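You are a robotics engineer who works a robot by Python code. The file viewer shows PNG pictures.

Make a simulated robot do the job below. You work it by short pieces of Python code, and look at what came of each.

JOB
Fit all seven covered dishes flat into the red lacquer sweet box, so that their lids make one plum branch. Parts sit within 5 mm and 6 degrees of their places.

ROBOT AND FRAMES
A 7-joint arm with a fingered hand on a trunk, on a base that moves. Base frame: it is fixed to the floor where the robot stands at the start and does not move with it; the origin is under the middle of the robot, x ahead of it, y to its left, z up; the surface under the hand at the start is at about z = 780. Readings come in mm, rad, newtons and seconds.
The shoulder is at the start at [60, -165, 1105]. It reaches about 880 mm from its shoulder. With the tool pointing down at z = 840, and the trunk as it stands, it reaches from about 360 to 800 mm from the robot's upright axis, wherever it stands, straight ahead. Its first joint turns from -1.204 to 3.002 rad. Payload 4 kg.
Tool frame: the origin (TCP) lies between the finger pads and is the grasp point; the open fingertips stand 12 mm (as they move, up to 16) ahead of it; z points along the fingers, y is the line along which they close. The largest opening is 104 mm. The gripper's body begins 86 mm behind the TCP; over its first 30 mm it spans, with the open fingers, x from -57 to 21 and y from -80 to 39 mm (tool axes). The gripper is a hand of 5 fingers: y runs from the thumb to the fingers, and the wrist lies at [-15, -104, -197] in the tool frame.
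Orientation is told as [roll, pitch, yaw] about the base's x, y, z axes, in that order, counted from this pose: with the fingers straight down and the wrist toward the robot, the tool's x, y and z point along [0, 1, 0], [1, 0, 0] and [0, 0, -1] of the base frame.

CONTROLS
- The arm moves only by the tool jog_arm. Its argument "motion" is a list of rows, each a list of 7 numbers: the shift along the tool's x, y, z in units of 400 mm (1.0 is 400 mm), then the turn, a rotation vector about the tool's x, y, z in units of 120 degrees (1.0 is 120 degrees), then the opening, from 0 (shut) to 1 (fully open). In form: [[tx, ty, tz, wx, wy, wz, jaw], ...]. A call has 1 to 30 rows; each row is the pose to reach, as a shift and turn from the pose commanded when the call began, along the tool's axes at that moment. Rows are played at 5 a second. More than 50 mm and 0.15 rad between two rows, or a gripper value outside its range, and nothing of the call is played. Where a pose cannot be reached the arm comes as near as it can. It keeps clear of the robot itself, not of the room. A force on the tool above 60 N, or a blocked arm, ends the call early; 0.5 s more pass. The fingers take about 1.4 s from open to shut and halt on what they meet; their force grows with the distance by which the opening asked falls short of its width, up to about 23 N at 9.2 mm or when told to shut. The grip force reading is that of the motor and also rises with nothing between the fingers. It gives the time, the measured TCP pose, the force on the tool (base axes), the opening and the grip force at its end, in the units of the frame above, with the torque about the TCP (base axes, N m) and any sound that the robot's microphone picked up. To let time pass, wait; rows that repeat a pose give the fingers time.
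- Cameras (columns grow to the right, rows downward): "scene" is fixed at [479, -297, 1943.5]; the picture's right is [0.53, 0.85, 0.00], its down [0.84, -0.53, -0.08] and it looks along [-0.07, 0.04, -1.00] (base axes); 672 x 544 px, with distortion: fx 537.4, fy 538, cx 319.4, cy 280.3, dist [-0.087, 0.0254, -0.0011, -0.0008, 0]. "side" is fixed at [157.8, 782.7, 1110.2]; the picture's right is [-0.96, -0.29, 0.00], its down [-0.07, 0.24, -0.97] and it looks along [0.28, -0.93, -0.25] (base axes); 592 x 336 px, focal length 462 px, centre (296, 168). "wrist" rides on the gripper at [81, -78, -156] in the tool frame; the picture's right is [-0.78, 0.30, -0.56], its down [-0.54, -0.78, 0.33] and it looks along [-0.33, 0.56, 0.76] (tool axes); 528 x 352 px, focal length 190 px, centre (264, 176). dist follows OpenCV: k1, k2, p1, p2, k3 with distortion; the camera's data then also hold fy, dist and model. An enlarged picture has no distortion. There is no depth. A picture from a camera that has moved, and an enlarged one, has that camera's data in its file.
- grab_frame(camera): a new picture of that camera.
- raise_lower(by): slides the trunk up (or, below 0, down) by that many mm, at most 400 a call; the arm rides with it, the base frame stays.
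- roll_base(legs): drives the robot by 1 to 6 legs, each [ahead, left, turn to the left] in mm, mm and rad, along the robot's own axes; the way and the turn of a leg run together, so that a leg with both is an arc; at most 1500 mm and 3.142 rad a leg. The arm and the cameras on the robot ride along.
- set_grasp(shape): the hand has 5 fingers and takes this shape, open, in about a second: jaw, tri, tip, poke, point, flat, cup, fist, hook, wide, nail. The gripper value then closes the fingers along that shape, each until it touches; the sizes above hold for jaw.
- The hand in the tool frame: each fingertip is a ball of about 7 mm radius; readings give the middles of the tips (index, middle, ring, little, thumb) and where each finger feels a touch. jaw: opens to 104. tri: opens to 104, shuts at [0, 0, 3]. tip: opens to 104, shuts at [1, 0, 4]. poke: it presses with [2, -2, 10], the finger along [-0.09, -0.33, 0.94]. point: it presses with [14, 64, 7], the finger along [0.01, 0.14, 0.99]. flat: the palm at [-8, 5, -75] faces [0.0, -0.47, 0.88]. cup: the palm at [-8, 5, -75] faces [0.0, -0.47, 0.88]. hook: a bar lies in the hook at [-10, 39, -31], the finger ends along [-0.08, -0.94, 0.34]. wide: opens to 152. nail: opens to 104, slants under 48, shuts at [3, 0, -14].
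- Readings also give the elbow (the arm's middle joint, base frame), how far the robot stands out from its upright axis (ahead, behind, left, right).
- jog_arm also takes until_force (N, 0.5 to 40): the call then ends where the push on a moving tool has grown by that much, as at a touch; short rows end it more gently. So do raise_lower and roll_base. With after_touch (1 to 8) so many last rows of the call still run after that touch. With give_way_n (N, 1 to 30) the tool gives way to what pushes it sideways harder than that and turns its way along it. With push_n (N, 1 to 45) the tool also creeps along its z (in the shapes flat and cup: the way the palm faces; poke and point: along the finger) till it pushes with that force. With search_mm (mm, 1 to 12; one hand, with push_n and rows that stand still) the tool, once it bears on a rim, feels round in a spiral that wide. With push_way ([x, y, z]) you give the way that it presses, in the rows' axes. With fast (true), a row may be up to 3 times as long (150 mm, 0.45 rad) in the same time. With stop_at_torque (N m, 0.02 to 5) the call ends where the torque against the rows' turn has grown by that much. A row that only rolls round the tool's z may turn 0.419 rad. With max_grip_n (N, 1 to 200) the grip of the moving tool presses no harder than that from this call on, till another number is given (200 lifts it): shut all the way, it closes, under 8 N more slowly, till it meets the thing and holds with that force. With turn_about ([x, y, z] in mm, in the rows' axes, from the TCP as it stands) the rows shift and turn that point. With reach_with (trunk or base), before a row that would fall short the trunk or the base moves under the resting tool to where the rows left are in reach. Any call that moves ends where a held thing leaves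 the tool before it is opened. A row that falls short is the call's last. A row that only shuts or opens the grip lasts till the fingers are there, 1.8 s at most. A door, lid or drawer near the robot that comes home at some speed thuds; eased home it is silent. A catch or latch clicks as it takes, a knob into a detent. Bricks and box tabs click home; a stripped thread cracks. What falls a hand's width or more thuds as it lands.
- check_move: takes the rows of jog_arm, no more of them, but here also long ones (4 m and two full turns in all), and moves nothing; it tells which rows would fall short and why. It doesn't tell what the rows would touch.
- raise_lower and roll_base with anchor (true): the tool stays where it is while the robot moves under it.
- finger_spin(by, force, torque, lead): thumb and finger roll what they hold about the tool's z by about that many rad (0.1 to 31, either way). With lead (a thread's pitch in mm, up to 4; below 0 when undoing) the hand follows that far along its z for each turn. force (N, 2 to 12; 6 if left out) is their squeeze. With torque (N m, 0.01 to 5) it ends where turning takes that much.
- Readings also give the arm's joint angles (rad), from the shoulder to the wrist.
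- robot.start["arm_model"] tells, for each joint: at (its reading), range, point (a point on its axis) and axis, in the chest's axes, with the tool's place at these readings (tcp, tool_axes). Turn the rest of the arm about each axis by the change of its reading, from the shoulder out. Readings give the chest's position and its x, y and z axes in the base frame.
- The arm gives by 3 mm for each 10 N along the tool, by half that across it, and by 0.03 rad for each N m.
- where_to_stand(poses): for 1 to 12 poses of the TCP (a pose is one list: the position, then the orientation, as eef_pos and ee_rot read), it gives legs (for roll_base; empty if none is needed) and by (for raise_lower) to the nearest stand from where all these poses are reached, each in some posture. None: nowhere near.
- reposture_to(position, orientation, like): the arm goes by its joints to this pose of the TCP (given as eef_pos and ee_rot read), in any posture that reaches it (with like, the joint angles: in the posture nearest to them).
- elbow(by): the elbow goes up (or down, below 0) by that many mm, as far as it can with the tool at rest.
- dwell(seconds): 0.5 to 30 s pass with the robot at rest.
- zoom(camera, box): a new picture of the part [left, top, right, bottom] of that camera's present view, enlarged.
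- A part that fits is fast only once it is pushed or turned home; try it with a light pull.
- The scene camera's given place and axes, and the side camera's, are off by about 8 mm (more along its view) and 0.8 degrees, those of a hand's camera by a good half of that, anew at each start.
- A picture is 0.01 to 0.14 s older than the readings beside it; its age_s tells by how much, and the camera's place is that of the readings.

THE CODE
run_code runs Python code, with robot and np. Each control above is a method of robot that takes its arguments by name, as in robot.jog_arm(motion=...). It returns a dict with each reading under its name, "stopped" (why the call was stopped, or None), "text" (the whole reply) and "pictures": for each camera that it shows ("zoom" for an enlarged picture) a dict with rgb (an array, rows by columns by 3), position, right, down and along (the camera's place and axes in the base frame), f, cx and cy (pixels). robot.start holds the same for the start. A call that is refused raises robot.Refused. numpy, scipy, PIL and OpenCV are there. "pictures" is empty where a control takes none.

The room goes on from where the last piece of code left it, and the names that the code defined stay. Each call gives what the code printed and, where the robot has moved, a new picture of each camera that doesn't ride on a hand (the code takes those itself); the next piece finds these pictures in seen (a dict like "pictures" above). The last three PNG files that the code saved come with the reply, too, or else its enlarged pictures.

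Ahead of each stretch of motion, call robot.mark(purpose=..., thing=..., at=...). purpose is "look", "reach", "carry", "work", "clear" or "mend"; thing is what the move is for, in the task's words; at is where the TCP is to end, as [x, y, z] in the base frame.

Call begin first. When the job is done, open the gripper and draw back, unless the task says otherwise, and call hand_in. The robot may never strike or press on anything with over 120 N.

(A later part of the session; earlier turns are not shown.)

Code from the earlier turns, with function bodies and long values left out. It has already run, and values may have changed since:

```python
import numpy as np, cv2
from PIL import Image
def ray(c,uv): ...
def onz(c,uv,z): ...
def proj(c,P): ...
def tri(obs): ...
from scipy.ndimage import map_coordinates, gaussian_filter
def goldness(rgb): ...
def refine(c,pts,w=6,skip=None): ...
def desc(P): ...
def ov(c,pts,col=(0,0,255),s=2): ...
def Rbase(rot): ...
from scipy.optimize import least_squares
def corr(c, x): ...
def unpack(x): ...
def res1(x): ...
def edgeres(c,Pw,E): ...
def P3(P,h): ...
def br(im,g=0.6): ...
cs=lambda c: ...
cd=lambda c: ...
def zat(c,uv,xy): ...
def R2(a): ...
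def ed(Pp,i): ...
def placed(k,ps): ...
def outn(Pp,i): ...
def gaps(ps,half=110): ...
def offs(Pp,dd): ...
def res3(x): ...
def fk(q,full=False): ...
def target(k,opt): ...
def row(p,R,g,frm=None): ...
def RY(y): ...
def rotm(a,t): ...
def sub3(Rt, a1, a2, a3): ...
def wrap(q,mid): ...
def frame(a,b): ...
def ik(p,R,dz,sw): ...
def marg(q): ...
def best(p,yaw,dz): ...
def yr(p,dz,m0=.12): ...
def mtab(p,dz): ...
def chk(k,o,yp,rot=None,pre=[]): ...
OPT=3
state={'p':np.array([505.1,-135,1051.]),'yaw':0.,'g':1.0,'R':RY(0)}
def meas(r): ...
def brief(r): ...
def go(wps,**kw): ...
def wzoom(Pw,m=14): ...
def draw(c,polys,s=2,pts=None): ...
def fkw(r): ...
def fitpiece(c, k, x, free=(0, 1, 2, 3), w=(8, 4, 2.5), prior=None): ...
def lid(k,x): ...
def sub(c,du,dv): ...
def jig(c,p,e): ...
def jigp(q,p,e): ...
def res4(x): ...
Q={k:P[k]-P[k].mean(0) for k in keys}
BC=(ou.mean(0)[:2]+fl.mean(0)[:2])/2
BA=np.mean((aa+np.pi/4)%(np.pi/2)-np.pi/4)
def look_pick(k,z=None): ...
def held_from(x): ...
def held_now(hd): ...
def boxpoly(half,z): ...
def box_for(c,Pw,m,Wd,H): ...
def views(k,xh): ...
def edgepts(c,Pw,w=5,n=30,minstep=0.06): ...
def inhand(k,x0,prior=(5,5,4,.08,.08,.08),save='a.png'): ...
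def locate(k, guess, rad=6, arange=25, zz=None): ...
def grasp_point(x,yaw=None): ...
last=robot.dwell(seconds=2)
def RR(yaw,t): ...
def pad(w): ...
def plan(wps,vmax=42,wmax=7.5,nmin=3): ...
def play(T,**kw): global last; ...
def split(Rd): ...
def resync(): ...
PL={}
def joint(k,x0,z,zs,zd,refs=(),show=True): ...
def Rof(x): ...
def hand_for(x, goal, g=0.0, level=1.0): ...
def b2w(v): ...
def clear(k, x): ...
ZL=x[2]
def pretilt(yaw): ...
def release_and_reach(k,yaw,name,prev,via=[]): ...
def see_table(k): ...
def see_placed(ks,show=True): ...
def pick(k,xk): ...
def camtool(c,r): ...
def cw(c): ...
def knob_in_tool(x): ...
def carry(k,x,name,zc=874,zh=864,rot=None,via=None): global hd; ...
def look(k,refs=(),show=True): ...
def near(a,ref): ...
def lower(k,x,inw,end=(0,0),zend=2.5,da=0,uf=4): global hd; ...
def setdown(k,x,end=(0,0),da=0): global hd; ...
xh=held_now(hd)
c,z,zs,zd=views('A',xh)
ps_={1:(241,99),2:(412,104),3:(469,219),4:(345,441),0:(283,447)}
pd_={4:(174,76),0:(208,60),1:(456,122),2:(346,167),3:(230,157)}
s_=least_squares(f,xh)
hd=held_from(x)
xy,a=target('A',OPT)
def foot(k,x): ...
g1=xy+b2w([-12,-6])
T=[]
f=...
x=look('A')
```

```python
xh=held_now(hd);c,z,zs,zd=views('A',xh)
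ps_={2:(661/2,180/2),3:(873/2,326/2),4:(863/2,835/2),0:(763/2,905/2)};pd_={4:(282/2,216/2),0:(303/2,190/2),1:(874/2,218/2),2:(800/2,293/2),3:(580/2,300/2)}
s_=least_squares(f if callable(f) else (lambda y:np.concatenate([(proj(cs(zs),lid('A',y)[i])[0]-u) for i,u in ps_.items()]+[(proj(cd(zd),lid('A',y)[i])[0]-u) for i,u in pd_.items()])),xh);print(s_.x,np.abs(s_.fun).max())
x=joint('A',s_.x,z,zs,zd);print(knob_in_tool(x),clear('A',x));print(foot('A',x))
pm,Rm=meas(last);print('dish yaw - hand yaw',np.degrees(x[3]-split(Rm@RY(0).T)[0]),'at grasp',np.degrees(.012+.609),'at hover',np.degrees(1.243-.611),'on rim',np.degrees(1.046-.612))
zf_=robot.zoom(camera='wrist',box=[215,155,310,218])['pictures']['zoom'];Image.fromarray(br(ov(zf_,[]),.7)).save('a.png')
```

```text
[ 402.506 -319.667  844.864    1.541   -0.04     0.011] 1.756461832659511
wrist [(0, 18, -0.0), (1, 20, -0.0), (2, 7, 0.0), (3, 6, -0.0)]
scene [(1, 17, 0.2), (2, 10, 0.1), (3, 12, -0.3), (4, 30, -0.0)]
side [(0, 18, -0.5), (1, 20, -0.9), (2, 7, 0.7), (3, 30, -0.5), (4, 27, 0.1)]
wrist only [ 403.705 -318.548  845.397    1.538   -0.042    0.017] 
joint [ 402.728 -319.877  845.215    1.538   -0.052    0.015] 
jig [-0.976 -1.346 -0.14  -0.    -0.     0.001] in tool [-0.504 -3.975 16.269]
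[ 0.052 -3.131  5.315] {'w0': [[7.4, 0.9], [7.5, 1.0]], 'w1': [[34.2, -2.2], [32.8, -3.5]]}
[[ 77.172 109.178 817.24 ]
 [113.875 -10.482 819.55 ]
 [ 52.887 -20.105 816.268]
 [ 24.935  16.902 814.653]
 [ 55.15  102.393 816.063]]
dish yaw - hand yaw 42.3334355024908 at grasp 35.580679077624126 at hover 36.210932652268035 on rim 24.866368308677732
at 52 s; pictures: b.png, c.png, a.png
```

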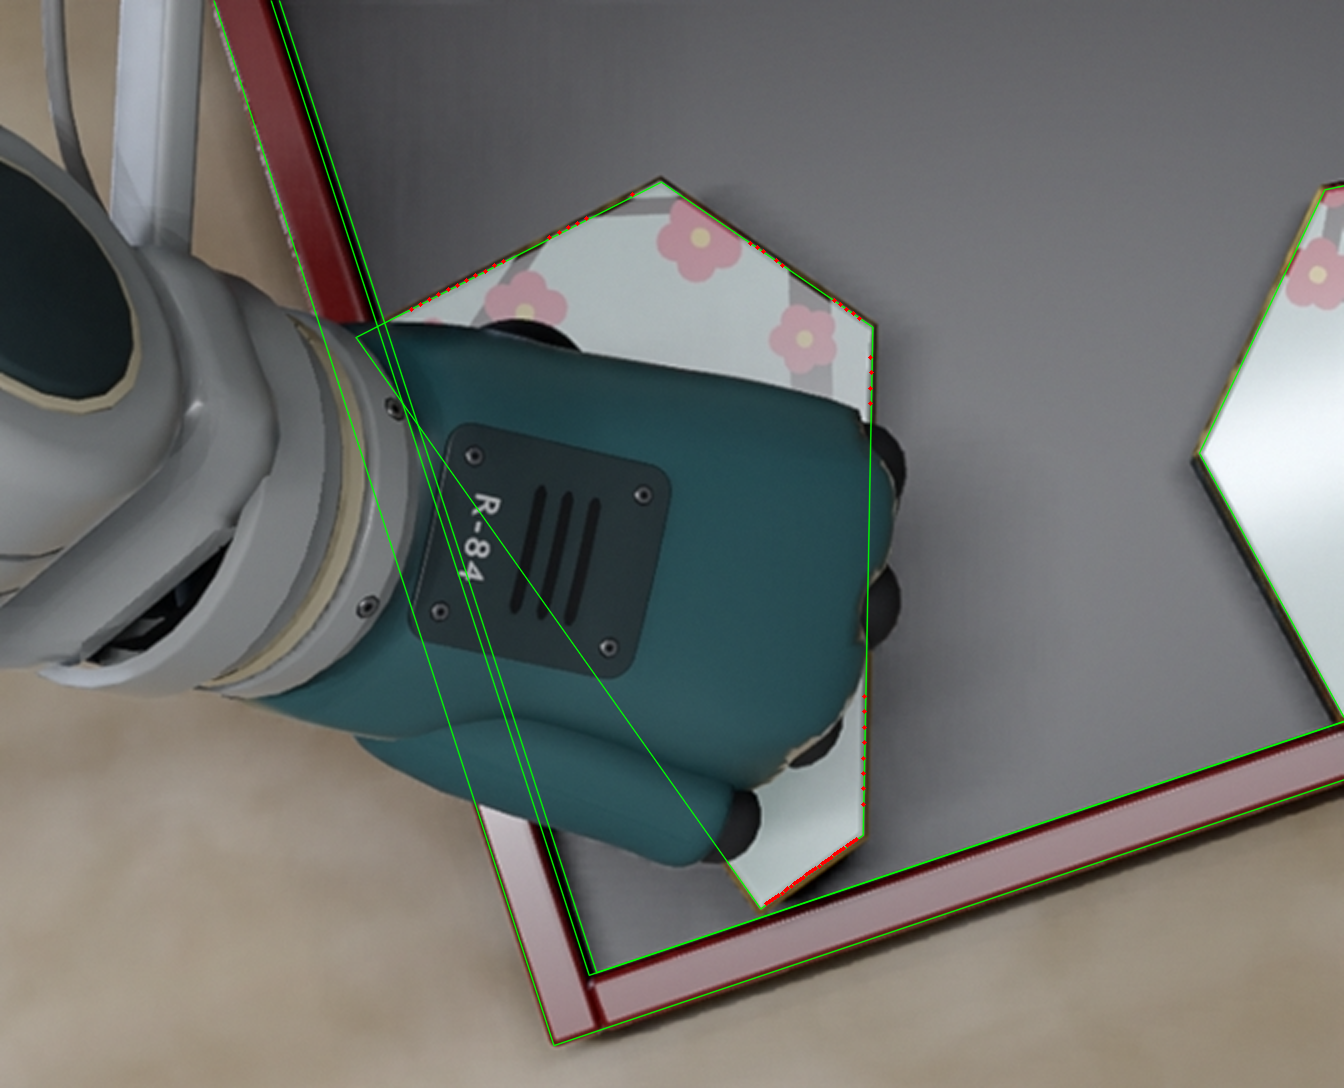

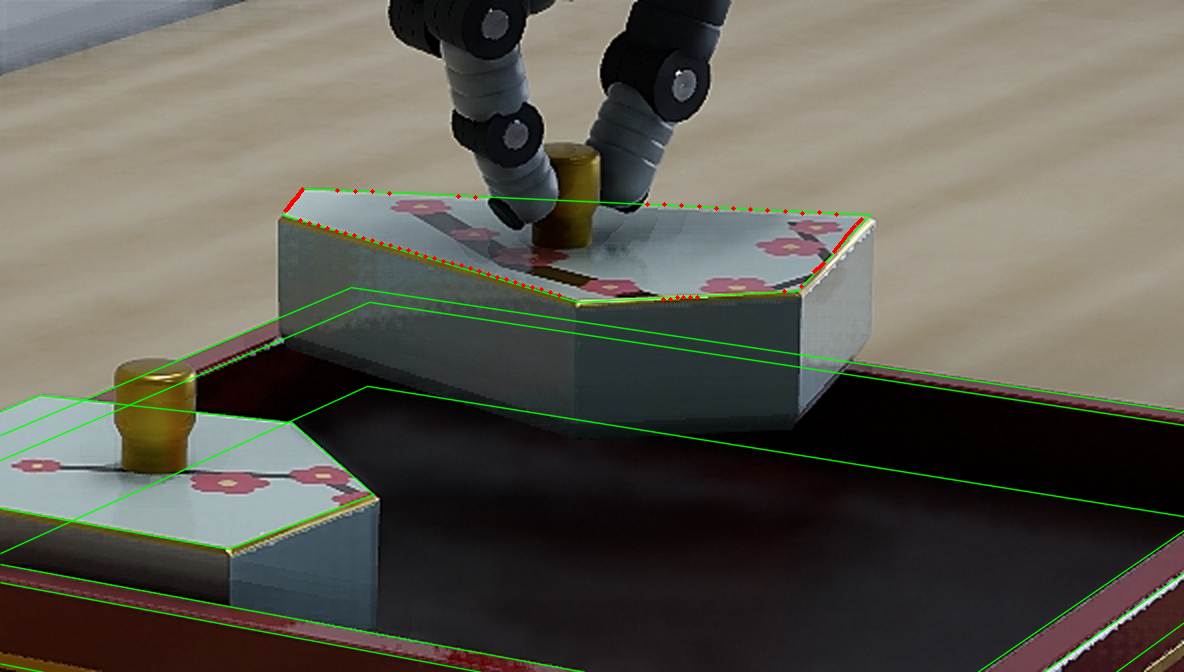

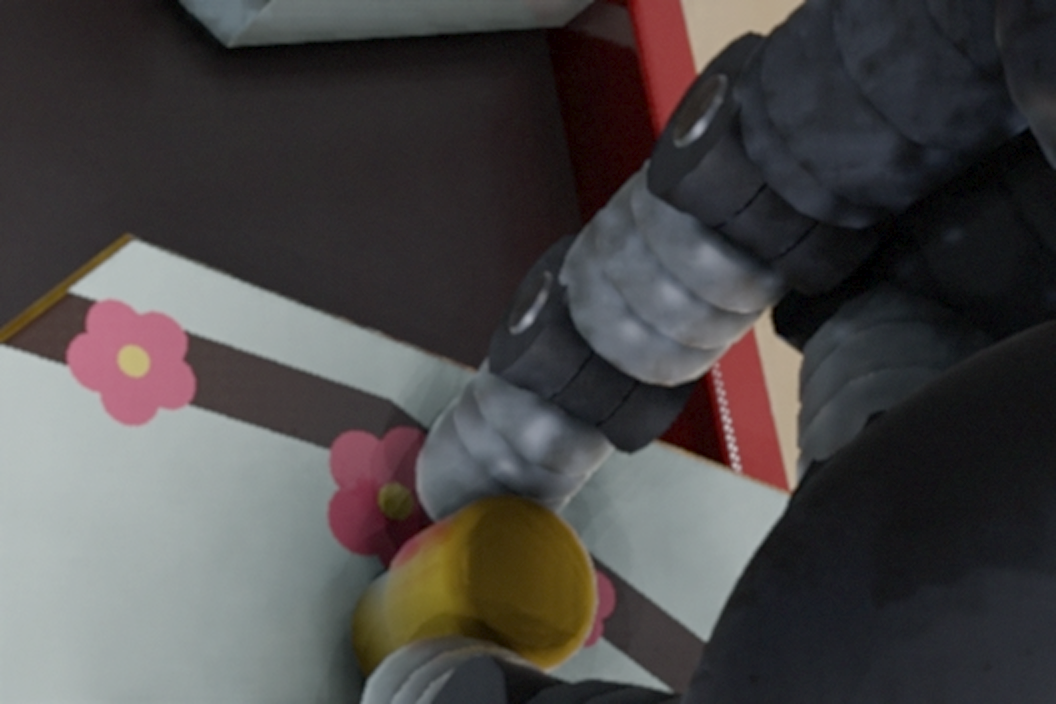

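```python
hd=held_from(x);g1=xy+b2w([-9,-5]);T=[]
for f_,dz in((.25,.5),(.6,.5),(.9,0),(1,-1),(1,-5),(1,-10),(1,-15),(1,ZL+3.5-x[2])):
    T.append(hand_for(x,(*(x[:2]*(1-f_)+g1*f_),x[2]+dz,x[3]*(1-f_)+a*f_),level=.6*f_))
r=play(T,until_force=2.5,max_grip_n=9)
def coarse(k,xh,z,da=14):
    # search turn and tilt of the held dish about the pinch in the wrist picture
    cz=cw(z);f=gaussian_filter(z['rgb'][...,2].astype(float),1.6);gy,gx=np.gradient(f);bs=(-1e9,);piv=xh[:3]+Rof(xh)@[0,0,12];ts=np.linspace(.08,.92,14)
    dark=gaussian_filter(z['rgb'][...,1].astype(float),1.)
    for dy_ in np.radians(np.arange(-da,da+.1,1.)):
        for tx in(-.06,-.03,0,.03,.06):
            for ty in(-.06,-.03,0,.03,.06):
                y=xh+[0,0,0,dy_,tx,ty];y[:3]=piv-Rof(y)@[0,0,12];uv=proj(cz,lid(k,y))
                e=np.roll(uv,-1,0)-uv;nn=np.c_[-e[:,1],e[:,0]];nn/=np.linalg.norm(nn,axis=1)[:,None];nn*=np.sign(((uv-uv.mean(0))*nn).sum(1))[:,None]
                for o in([0,0],[4,0],[-4,0],[0,4],[0,-4]):
                    pp=(uv[:,None]+o+ts[None,:,None]*e[:,None]).round().astype(int);u=pp[...,0].clip(0,527);v=pp[...,1].clip(0,351)
                    sc_=np.clip(-(gx[v,u]*nn[:,:1]+gy[v,u]*nn[:,1:]),0,10).sum()
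                    if sc_>bs[0]: bs=(sc_,y)
    return bs[1]
def look(k,refs=(),show=True):
    xh=held_now(hd);c,z,zs,zd=views(k,xh);xc=coarse(k,xh,z)
    rf=[(kk,wzoom(lid(kk,PL[kk]),m=8)[1]) for kk in refs]
    x=joint(k,xc,z,zs,zd,refs=rf,show=show);xy,a=target(k,OPT)
    print('turned in the pinch',round(float(np.degrees(x[3]-xh[3])),1),'off',x[:2]-xy,np.degrees((x[3]-a+np.pi)%(2*np.pi)-np.pi).round(2),clear(k,x));return x
x=look('A');print(foot('A',x))
```

```text
{'stopped': "stopped in row 8: the force on the tool changed by as much as was asked; the commanded pose now lies on the row's line, as far along as the tool got", 't': 53.7, 'eef_pos': [404.6, -326.6, 849.3], 'ee_rot': [0.034, -0.059, 0.508], 'ft_force': [-0.5, 1.8, 0.1], 'ft_torque': [-0.05, 0.01, 0.0], 'grip_width': 7.8, 'grasp_force': 9.6, 'fingertips': [[1.2, 11.1, 4.6], [-8.7, -1.7, -59.4], [-24.7, -4.6, -65.4], [-36.8, -4.6, -71.1], [0.7, -13.5, 3.2]], 'touch': [[0.1, 7.2, 3.8], None, None, None, [-0.7, -9.5, 2.8]], 'joint angles': [0.367, 1.497, -1.089, 1.902, 1.335, -0.223, -0.101], 'elbow': [82.9, -503.0, 1242.0], "joints allow a turn about the tool's z of": [0.0, 0.0], 'stopped in row 8': "the force on the tool changed by as much as was asked; the commanded pose now lies on the row's line, as far along as the tool got"}
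wrist [(0, 19, 0.0), (1, 21, 0.0)]
scene [(3, 10, 0.1), (4, 30, 0.0)]
side [(0, 14, 0.1), (1, 17, 0.0), (2, 10, 0.1), (3, 30, -0.1)]
wrist only [ 404.076 -328.903  832.961    1.024   -0.101   -0.026] 
joint [ 404.544 -328.45   834.778    1.019   -0.189   -0.077] 
jig [ 0.237  0.649 -0.021  0.    -0.     0.   ] in tool [-2.079 -1.804 14.378]
turned in the pinch -13.1 off [-1.484  6.22 ] -12.7 {'w0': [[7.9, 13.0], [5.0, 10.0]], 'w1': [[-5.2, 20.4], [-9.3, 16.3]]}
[[120.029 100.209 820.698]
 [ 94.153 -20.815 801.866]
 [ 36.934   1.549 794.89 ]
 [ 30.62   47.312 799.297]
 [ 97.777 105.446 817.571]]
at 54 s; pictures: scene, side, a.png, b.png, c.png
```

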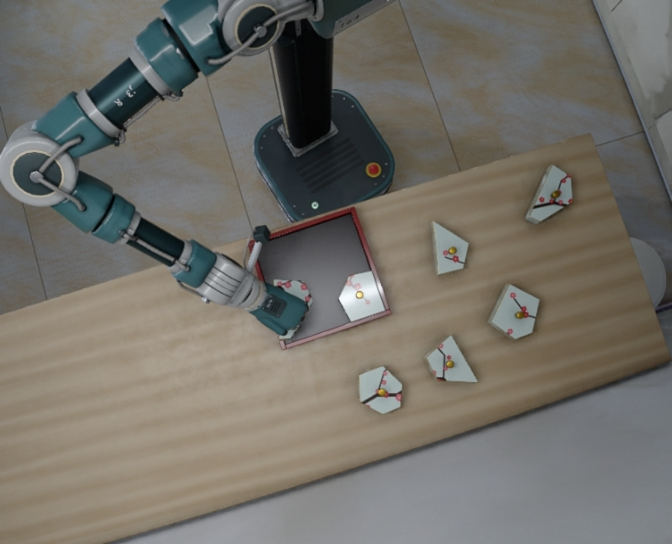

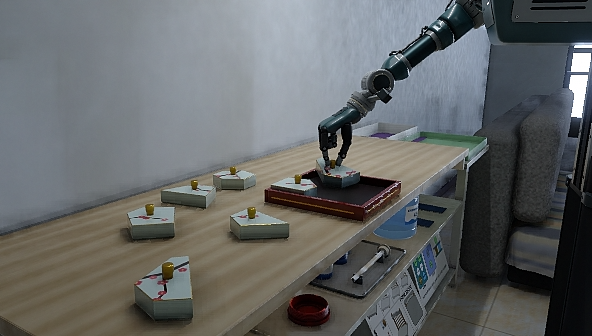

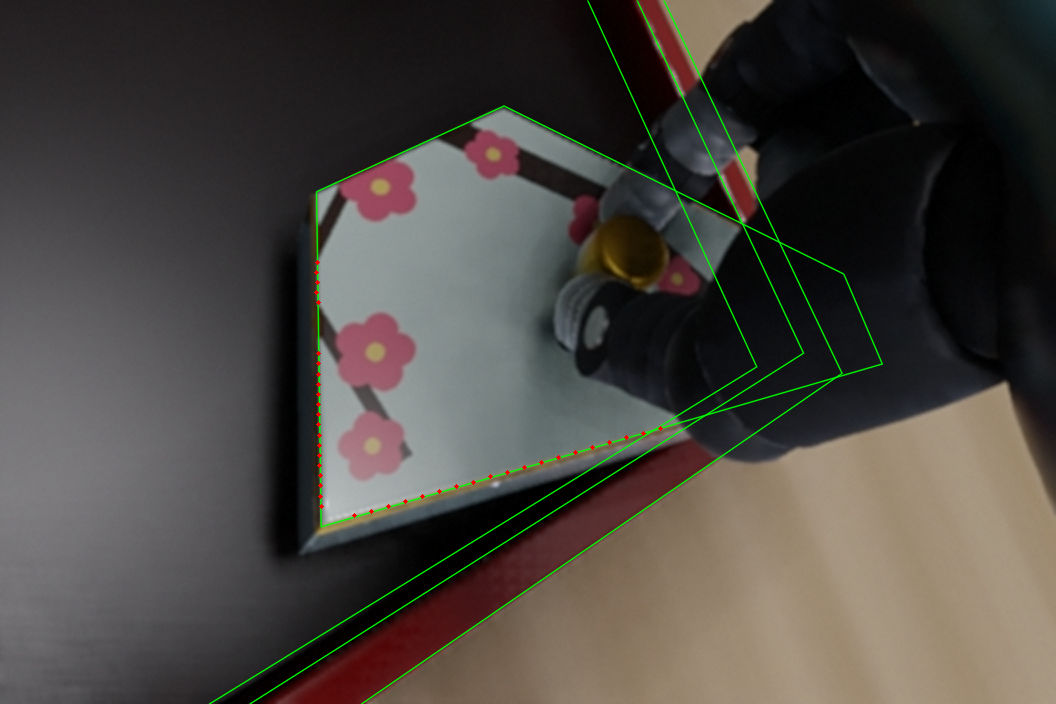

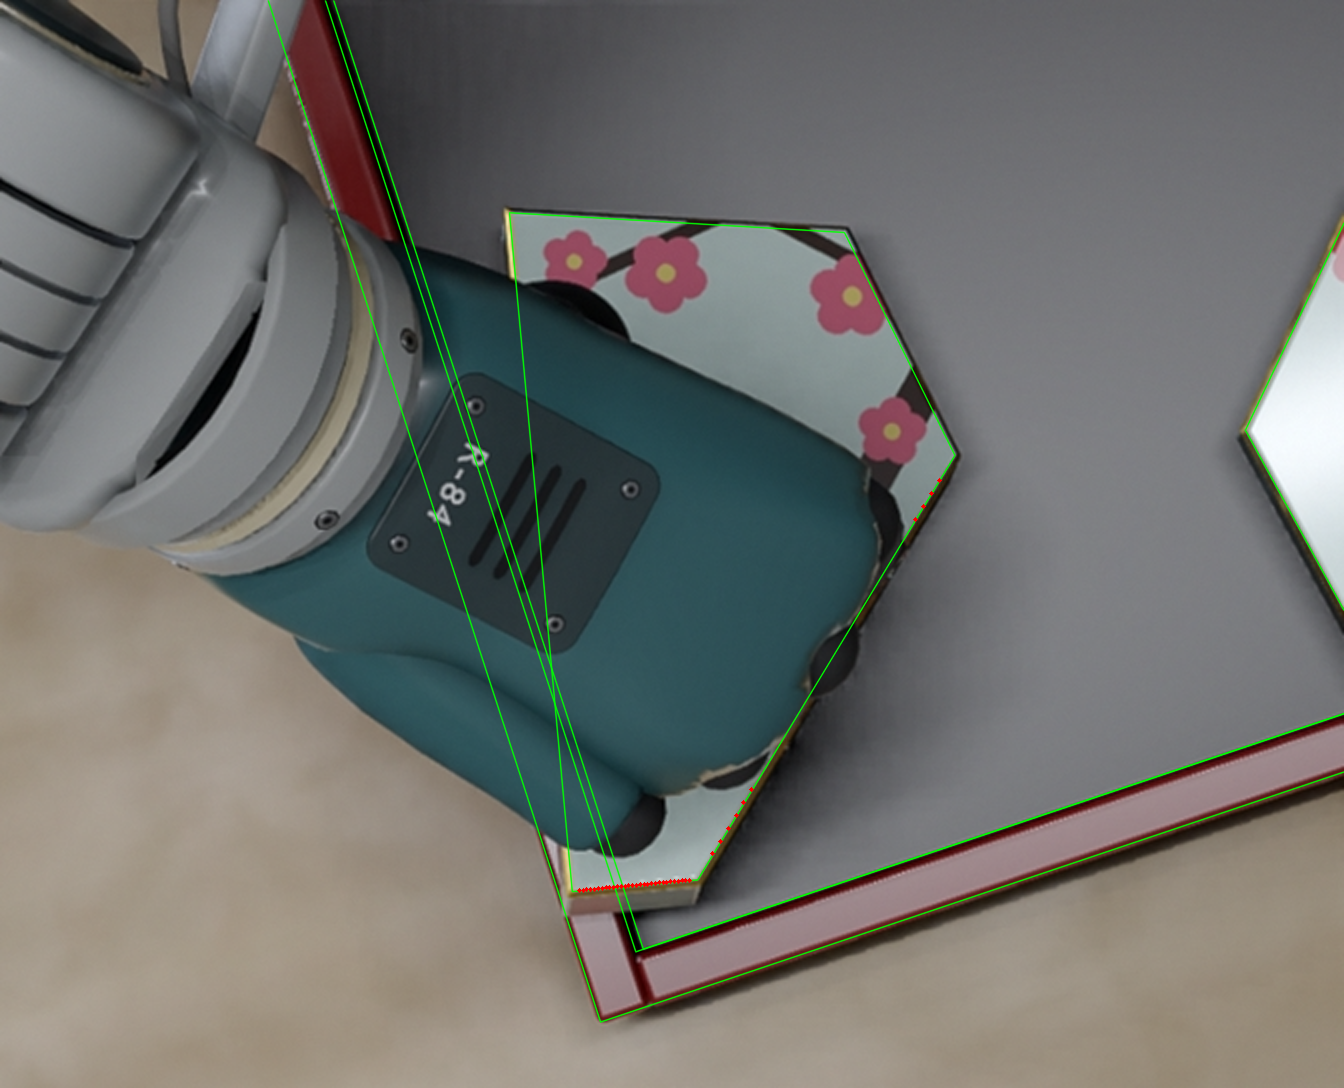

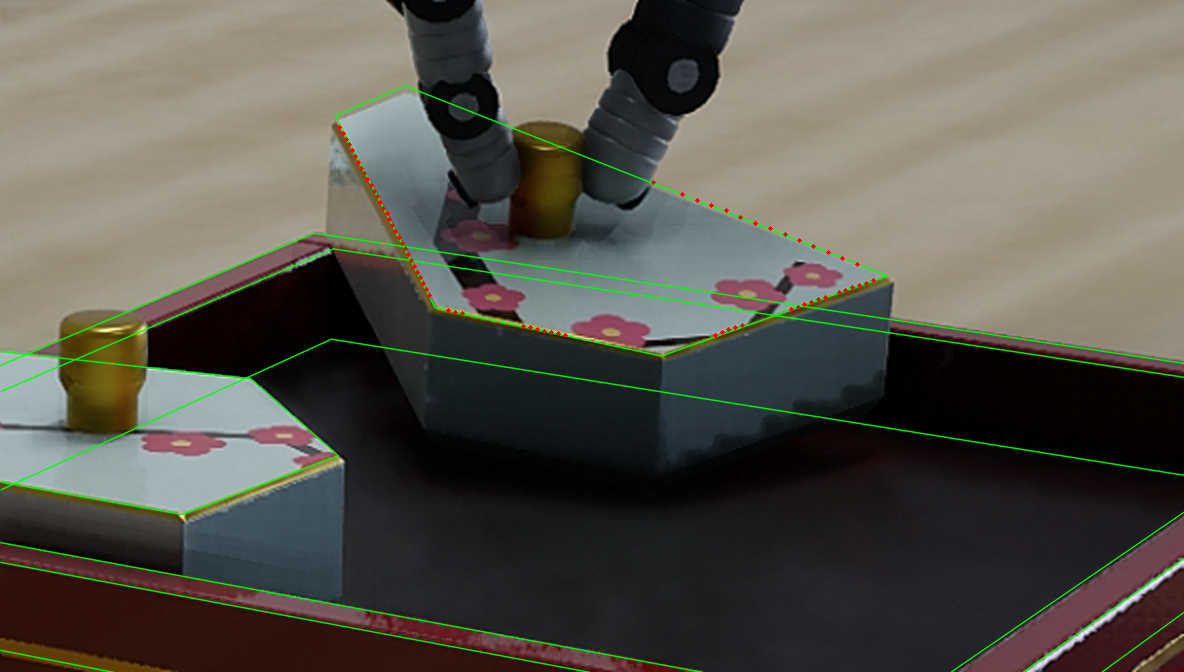

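```python
state['p']=meas(last)[0];hd=held_from(x);g1=xy+b2w([-17,-7]);T=[]
for f_,dz in((.1,2.5),(.35,4),(.65,4),(.9,3),(1,1),(1,-2),(1,-5)):
    T.append(hand_for(x,(*(x[:2]*(1-f_)+g1*f_),x[2]+dz,x[3]*(1-f_)+a*f_),level=0))
r=play(T,until_force=3)
def coarse(k,xh,z,da=14):
    cz=cw(z);f=gaussian_filter(z['rgb'][...,2].astype(float),1.6);gy,gx=np.gradient(f);piv=xh[:3]+Rof(xh)@[0,0,12];ts=np.linspace(.08,.92,14)
    def score(y):
        uv=proj(cz,lid(k,y));e=np.roll(uv,-1,0)-uv;nn=np.c_[-e[:,1],e[:,0]];nn/=np.linalg.norm(nn,axis=1)[:,None];nn*=np.sign(((uv-uv.mean(0))*nn).sum(1))[:,None]
        b=-1
        for o in([0,0],[4,0],[-4,0],[0,4],[0,-4]):
            pp=(uv[:,None]+o+ts[None,:,None]*e[:,None]).round().astype(int);u=pp[...,0].clip(0,527);v=pp[...,1].clip(0,351)
            b=max(b,np.clip(-(gx[v,u]*nn[:,:1]+gy[v,u]*nn[:,1:]),0,10).sum())
        return b
    tl={(round(xh[4]*f_+tx,3),round(xh[5]*f_+ty,3)) for f_ in((1,) if np.hypot(*xh[4:])<.06 else (0,.5,1)) for tx in(-.04,0,.04) for ty in(-.04,0,.04)};bs=(-1,)
    for dy_ in np.radians(np.arange(-da,da+.1,1.)):
        for t in tl:
            y=np.r_[xh[:3],xh[3]+dy_,t];y[:3]=piv-Rof(y)@[0,0,12];s_=score(y)
            if s_>bs[0]: bs=(s_,y)
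    return bs[1]
x=look('A');print(foot('A',x))
```

```text
{'stopped': None, 't': 55.5, 'eef_pos': [403.4, -313.0, 843.8], 'ee_rot': [0.046, -0.016, 0.718], 'ft_force': [-0.5, 0.8, -1.2], 'ft_torque': [0.02, -0.04, 0.0], 'grip_width': 7.8, 'grasp_force': 8.8, 'fingertips': [[1.2, 11.1, 4.6], [-8.7, -1.7, -59.4], [-24.7, -4.6, -65.4], [-36.8, -4.6, -71.1], [-0.7, -14.9, 3.2]], 'touch': [[0.3, 6.0, 4.1], None, None, None, [-0.9, -9.0, 2.9]], 'joint angles': [0.405, 1.436, -1.061, 1.843, 1.723, -0.394, -0.634], 'elbow': [94.6, -499.9, 1223.1], "joints allow a turn about the tool's z of": [0.0, -2.967]}
wrist [(0, 19, -0.0), (1, 22, 0.0)]
scene [(2, 8, 0.1), (4, 30, 0.1)]
side [(0, 12, -0.2), (1, 17, -0.3), (2, 9, 0.6), (3, 30, -0.6), (4, 28, -0.1)]
wrist only [ 403.096 -315.776  829.341    1.35    -0.129   -0.044] 
joint [ 402.898 -316.183  828.331    1.353   -0.091   -0.003] 
jig [ 0.089 -0.414  0.081 -0.     0.     0.001] in tool [-2.774 -2.719 15.316]
turned in the pinch 6.8 off [-3.129 18.487] 6.41 {'w0': [[7.5, 5.0], [6.9, 4.4]], 'w1': [[25.4, 11.5], [23.3, 9.3]]}
[[ 86.967 105.724 803.674]
 [101.088 -18.65  801.997]
 [ 39.52  -16.767 796.639]
 [ 18.872  24.784 795.802]
 [ 64.131 103.152 801.61 ]]
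at 55 s; pictures: scene, side, a.png, b.png, c.png
```

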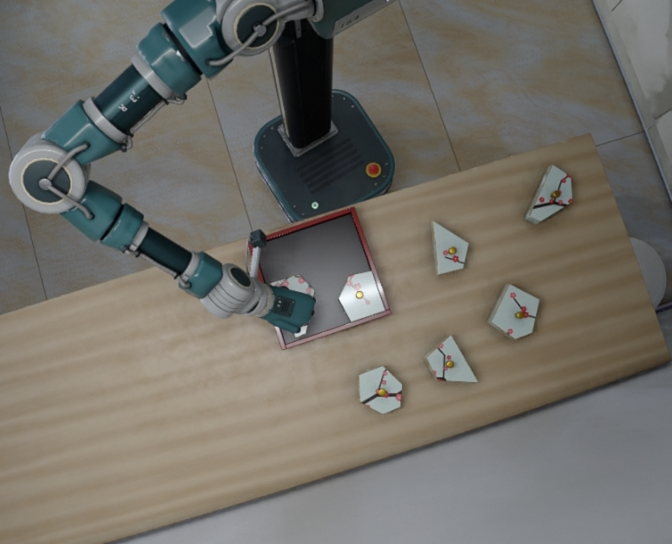

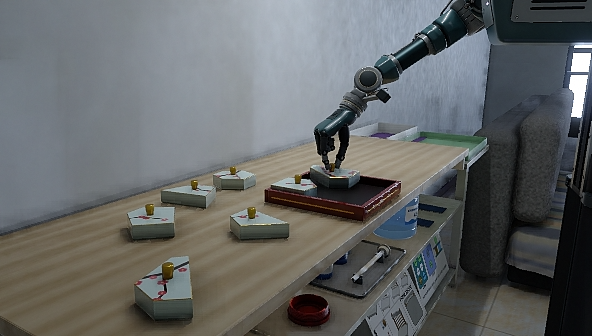

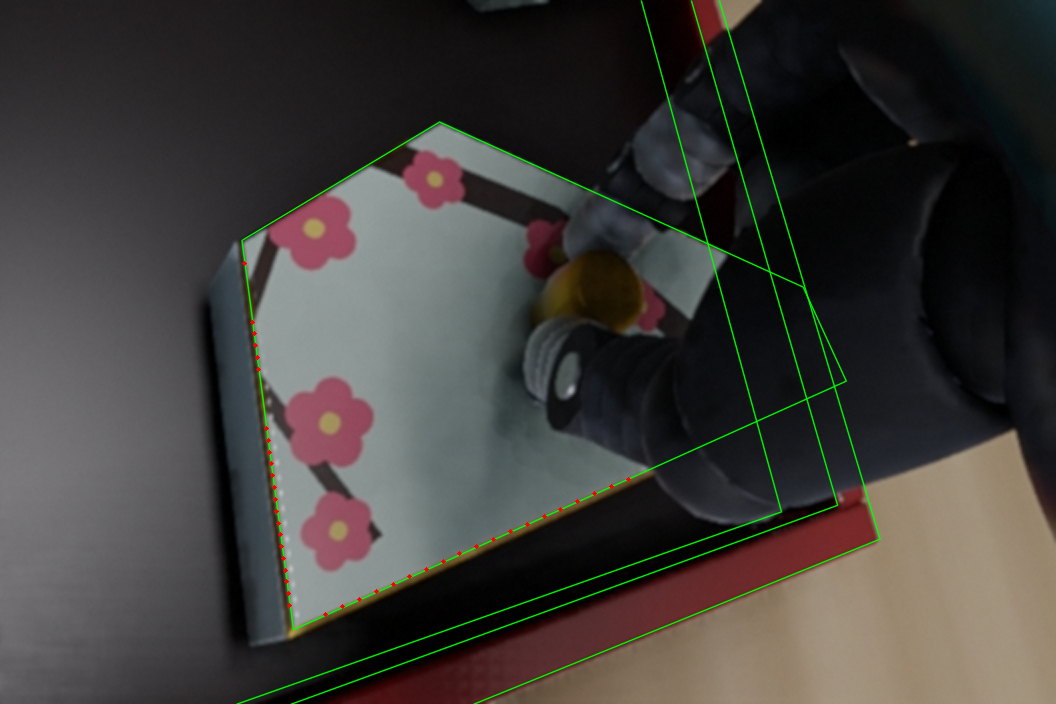

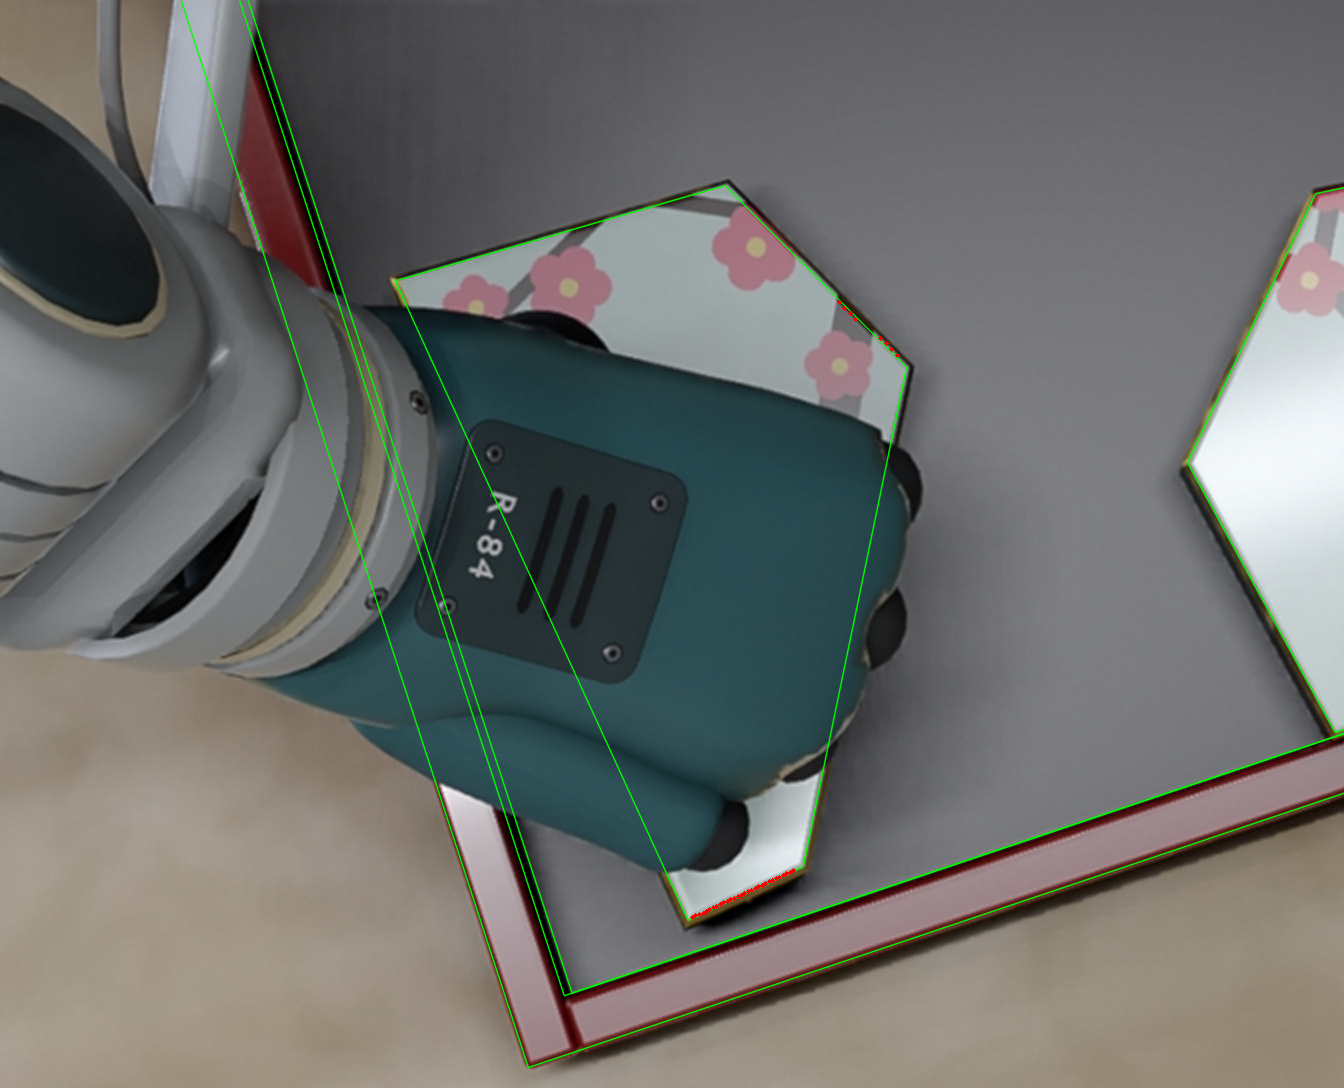

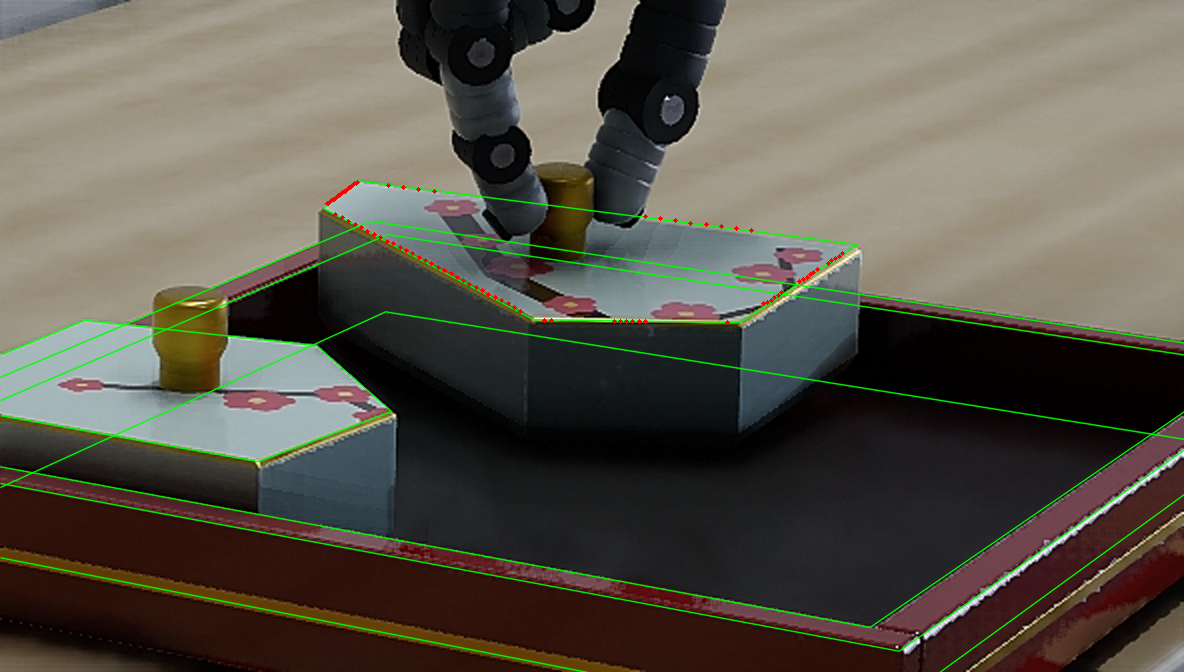

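```python
hd=held_from(x);g1=xy+b2w([-2.5,-2]);T=[]
for f_ in(.08,.25,.5,.75,.92,1,1):
    T.append(hand_for(x,(*(x[:2]*(1-f_)+g1*f_),x[2]*(1-f_)+(ZL+3)*f_,x[3]*(1-f_)+a*f_),level=.8*f_))
r=play(T,until_force=3)
x=look('A');print(foot('A',x))
```

```text
{'stopped': None, 't': 57.1, 'eef_pos': [405.8, -331.5, 843.3], 'ee_rot': [0.093, -0.062, 0.61], 'ft_force': [0.4, -0.9, -1.2], 'ft_torque': [0.0, -0.03, 0.0], 'grip_width': 7.8, 'grasp_force': 9.1, 'fingertips': [[1.2, 11.1, 4.6], [-8.7, -1.7, -59.4], [-24.7, -4.6, -65.4], [-36.8, -4.6, -71.1], [-0.6, -14.4, 2.4]], 'touch': [[0.3, 5.6, 4.1], None, None, None, [-1.0, -8.3, 2.8]], 'joint angles': [0.339, 1.463, -1.037, 1.796, 1.981, -0.316, -0.801], 'elbow': [88.4, -499.2, 1230.4], "joints allow a turn about the tool's z of": [0.0, -2.793]}
wrist [(0, 19, 0.0), (1, 20, -0.0)]
scene [(1, 7, -0.2), (2, 11, 0.0), (3, 17, -0.2), (4, 30, -0.4)]
side [(0, 14, 0.0), (2, 8, -0.4), (3, 12, 1.0), (4, 26, 0.3)]
wrist only [ 404.864 -333.237  827.639    1.226   -0.013    0.001] 
joint [ 404.736 -332.123  827.04     1.227    0.017   -0.012] 
jig [-0.339  1.167 -0.159  0.    -0.    -0.001] in tool [-1.402 -2.234 16.092]
turned in the pinch -1.1 off [-1.292  2.547] -0.77 {'w0': [[2.8, 3.1], [2.6, 2.9]], 'w1': [[2.2, 3.8], [2.7, 4.3]]}
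[[107.26  107.108 798.377]
 [105.641 -18.062 797.479]
 [ 44.562  -8.536 798.72 ]
 [ 29.238  35.262 799.338]
 [ 84.193 107.396 798.821]]
at 57 s; pictures: scene, side, a.png, b.png, c.png
```

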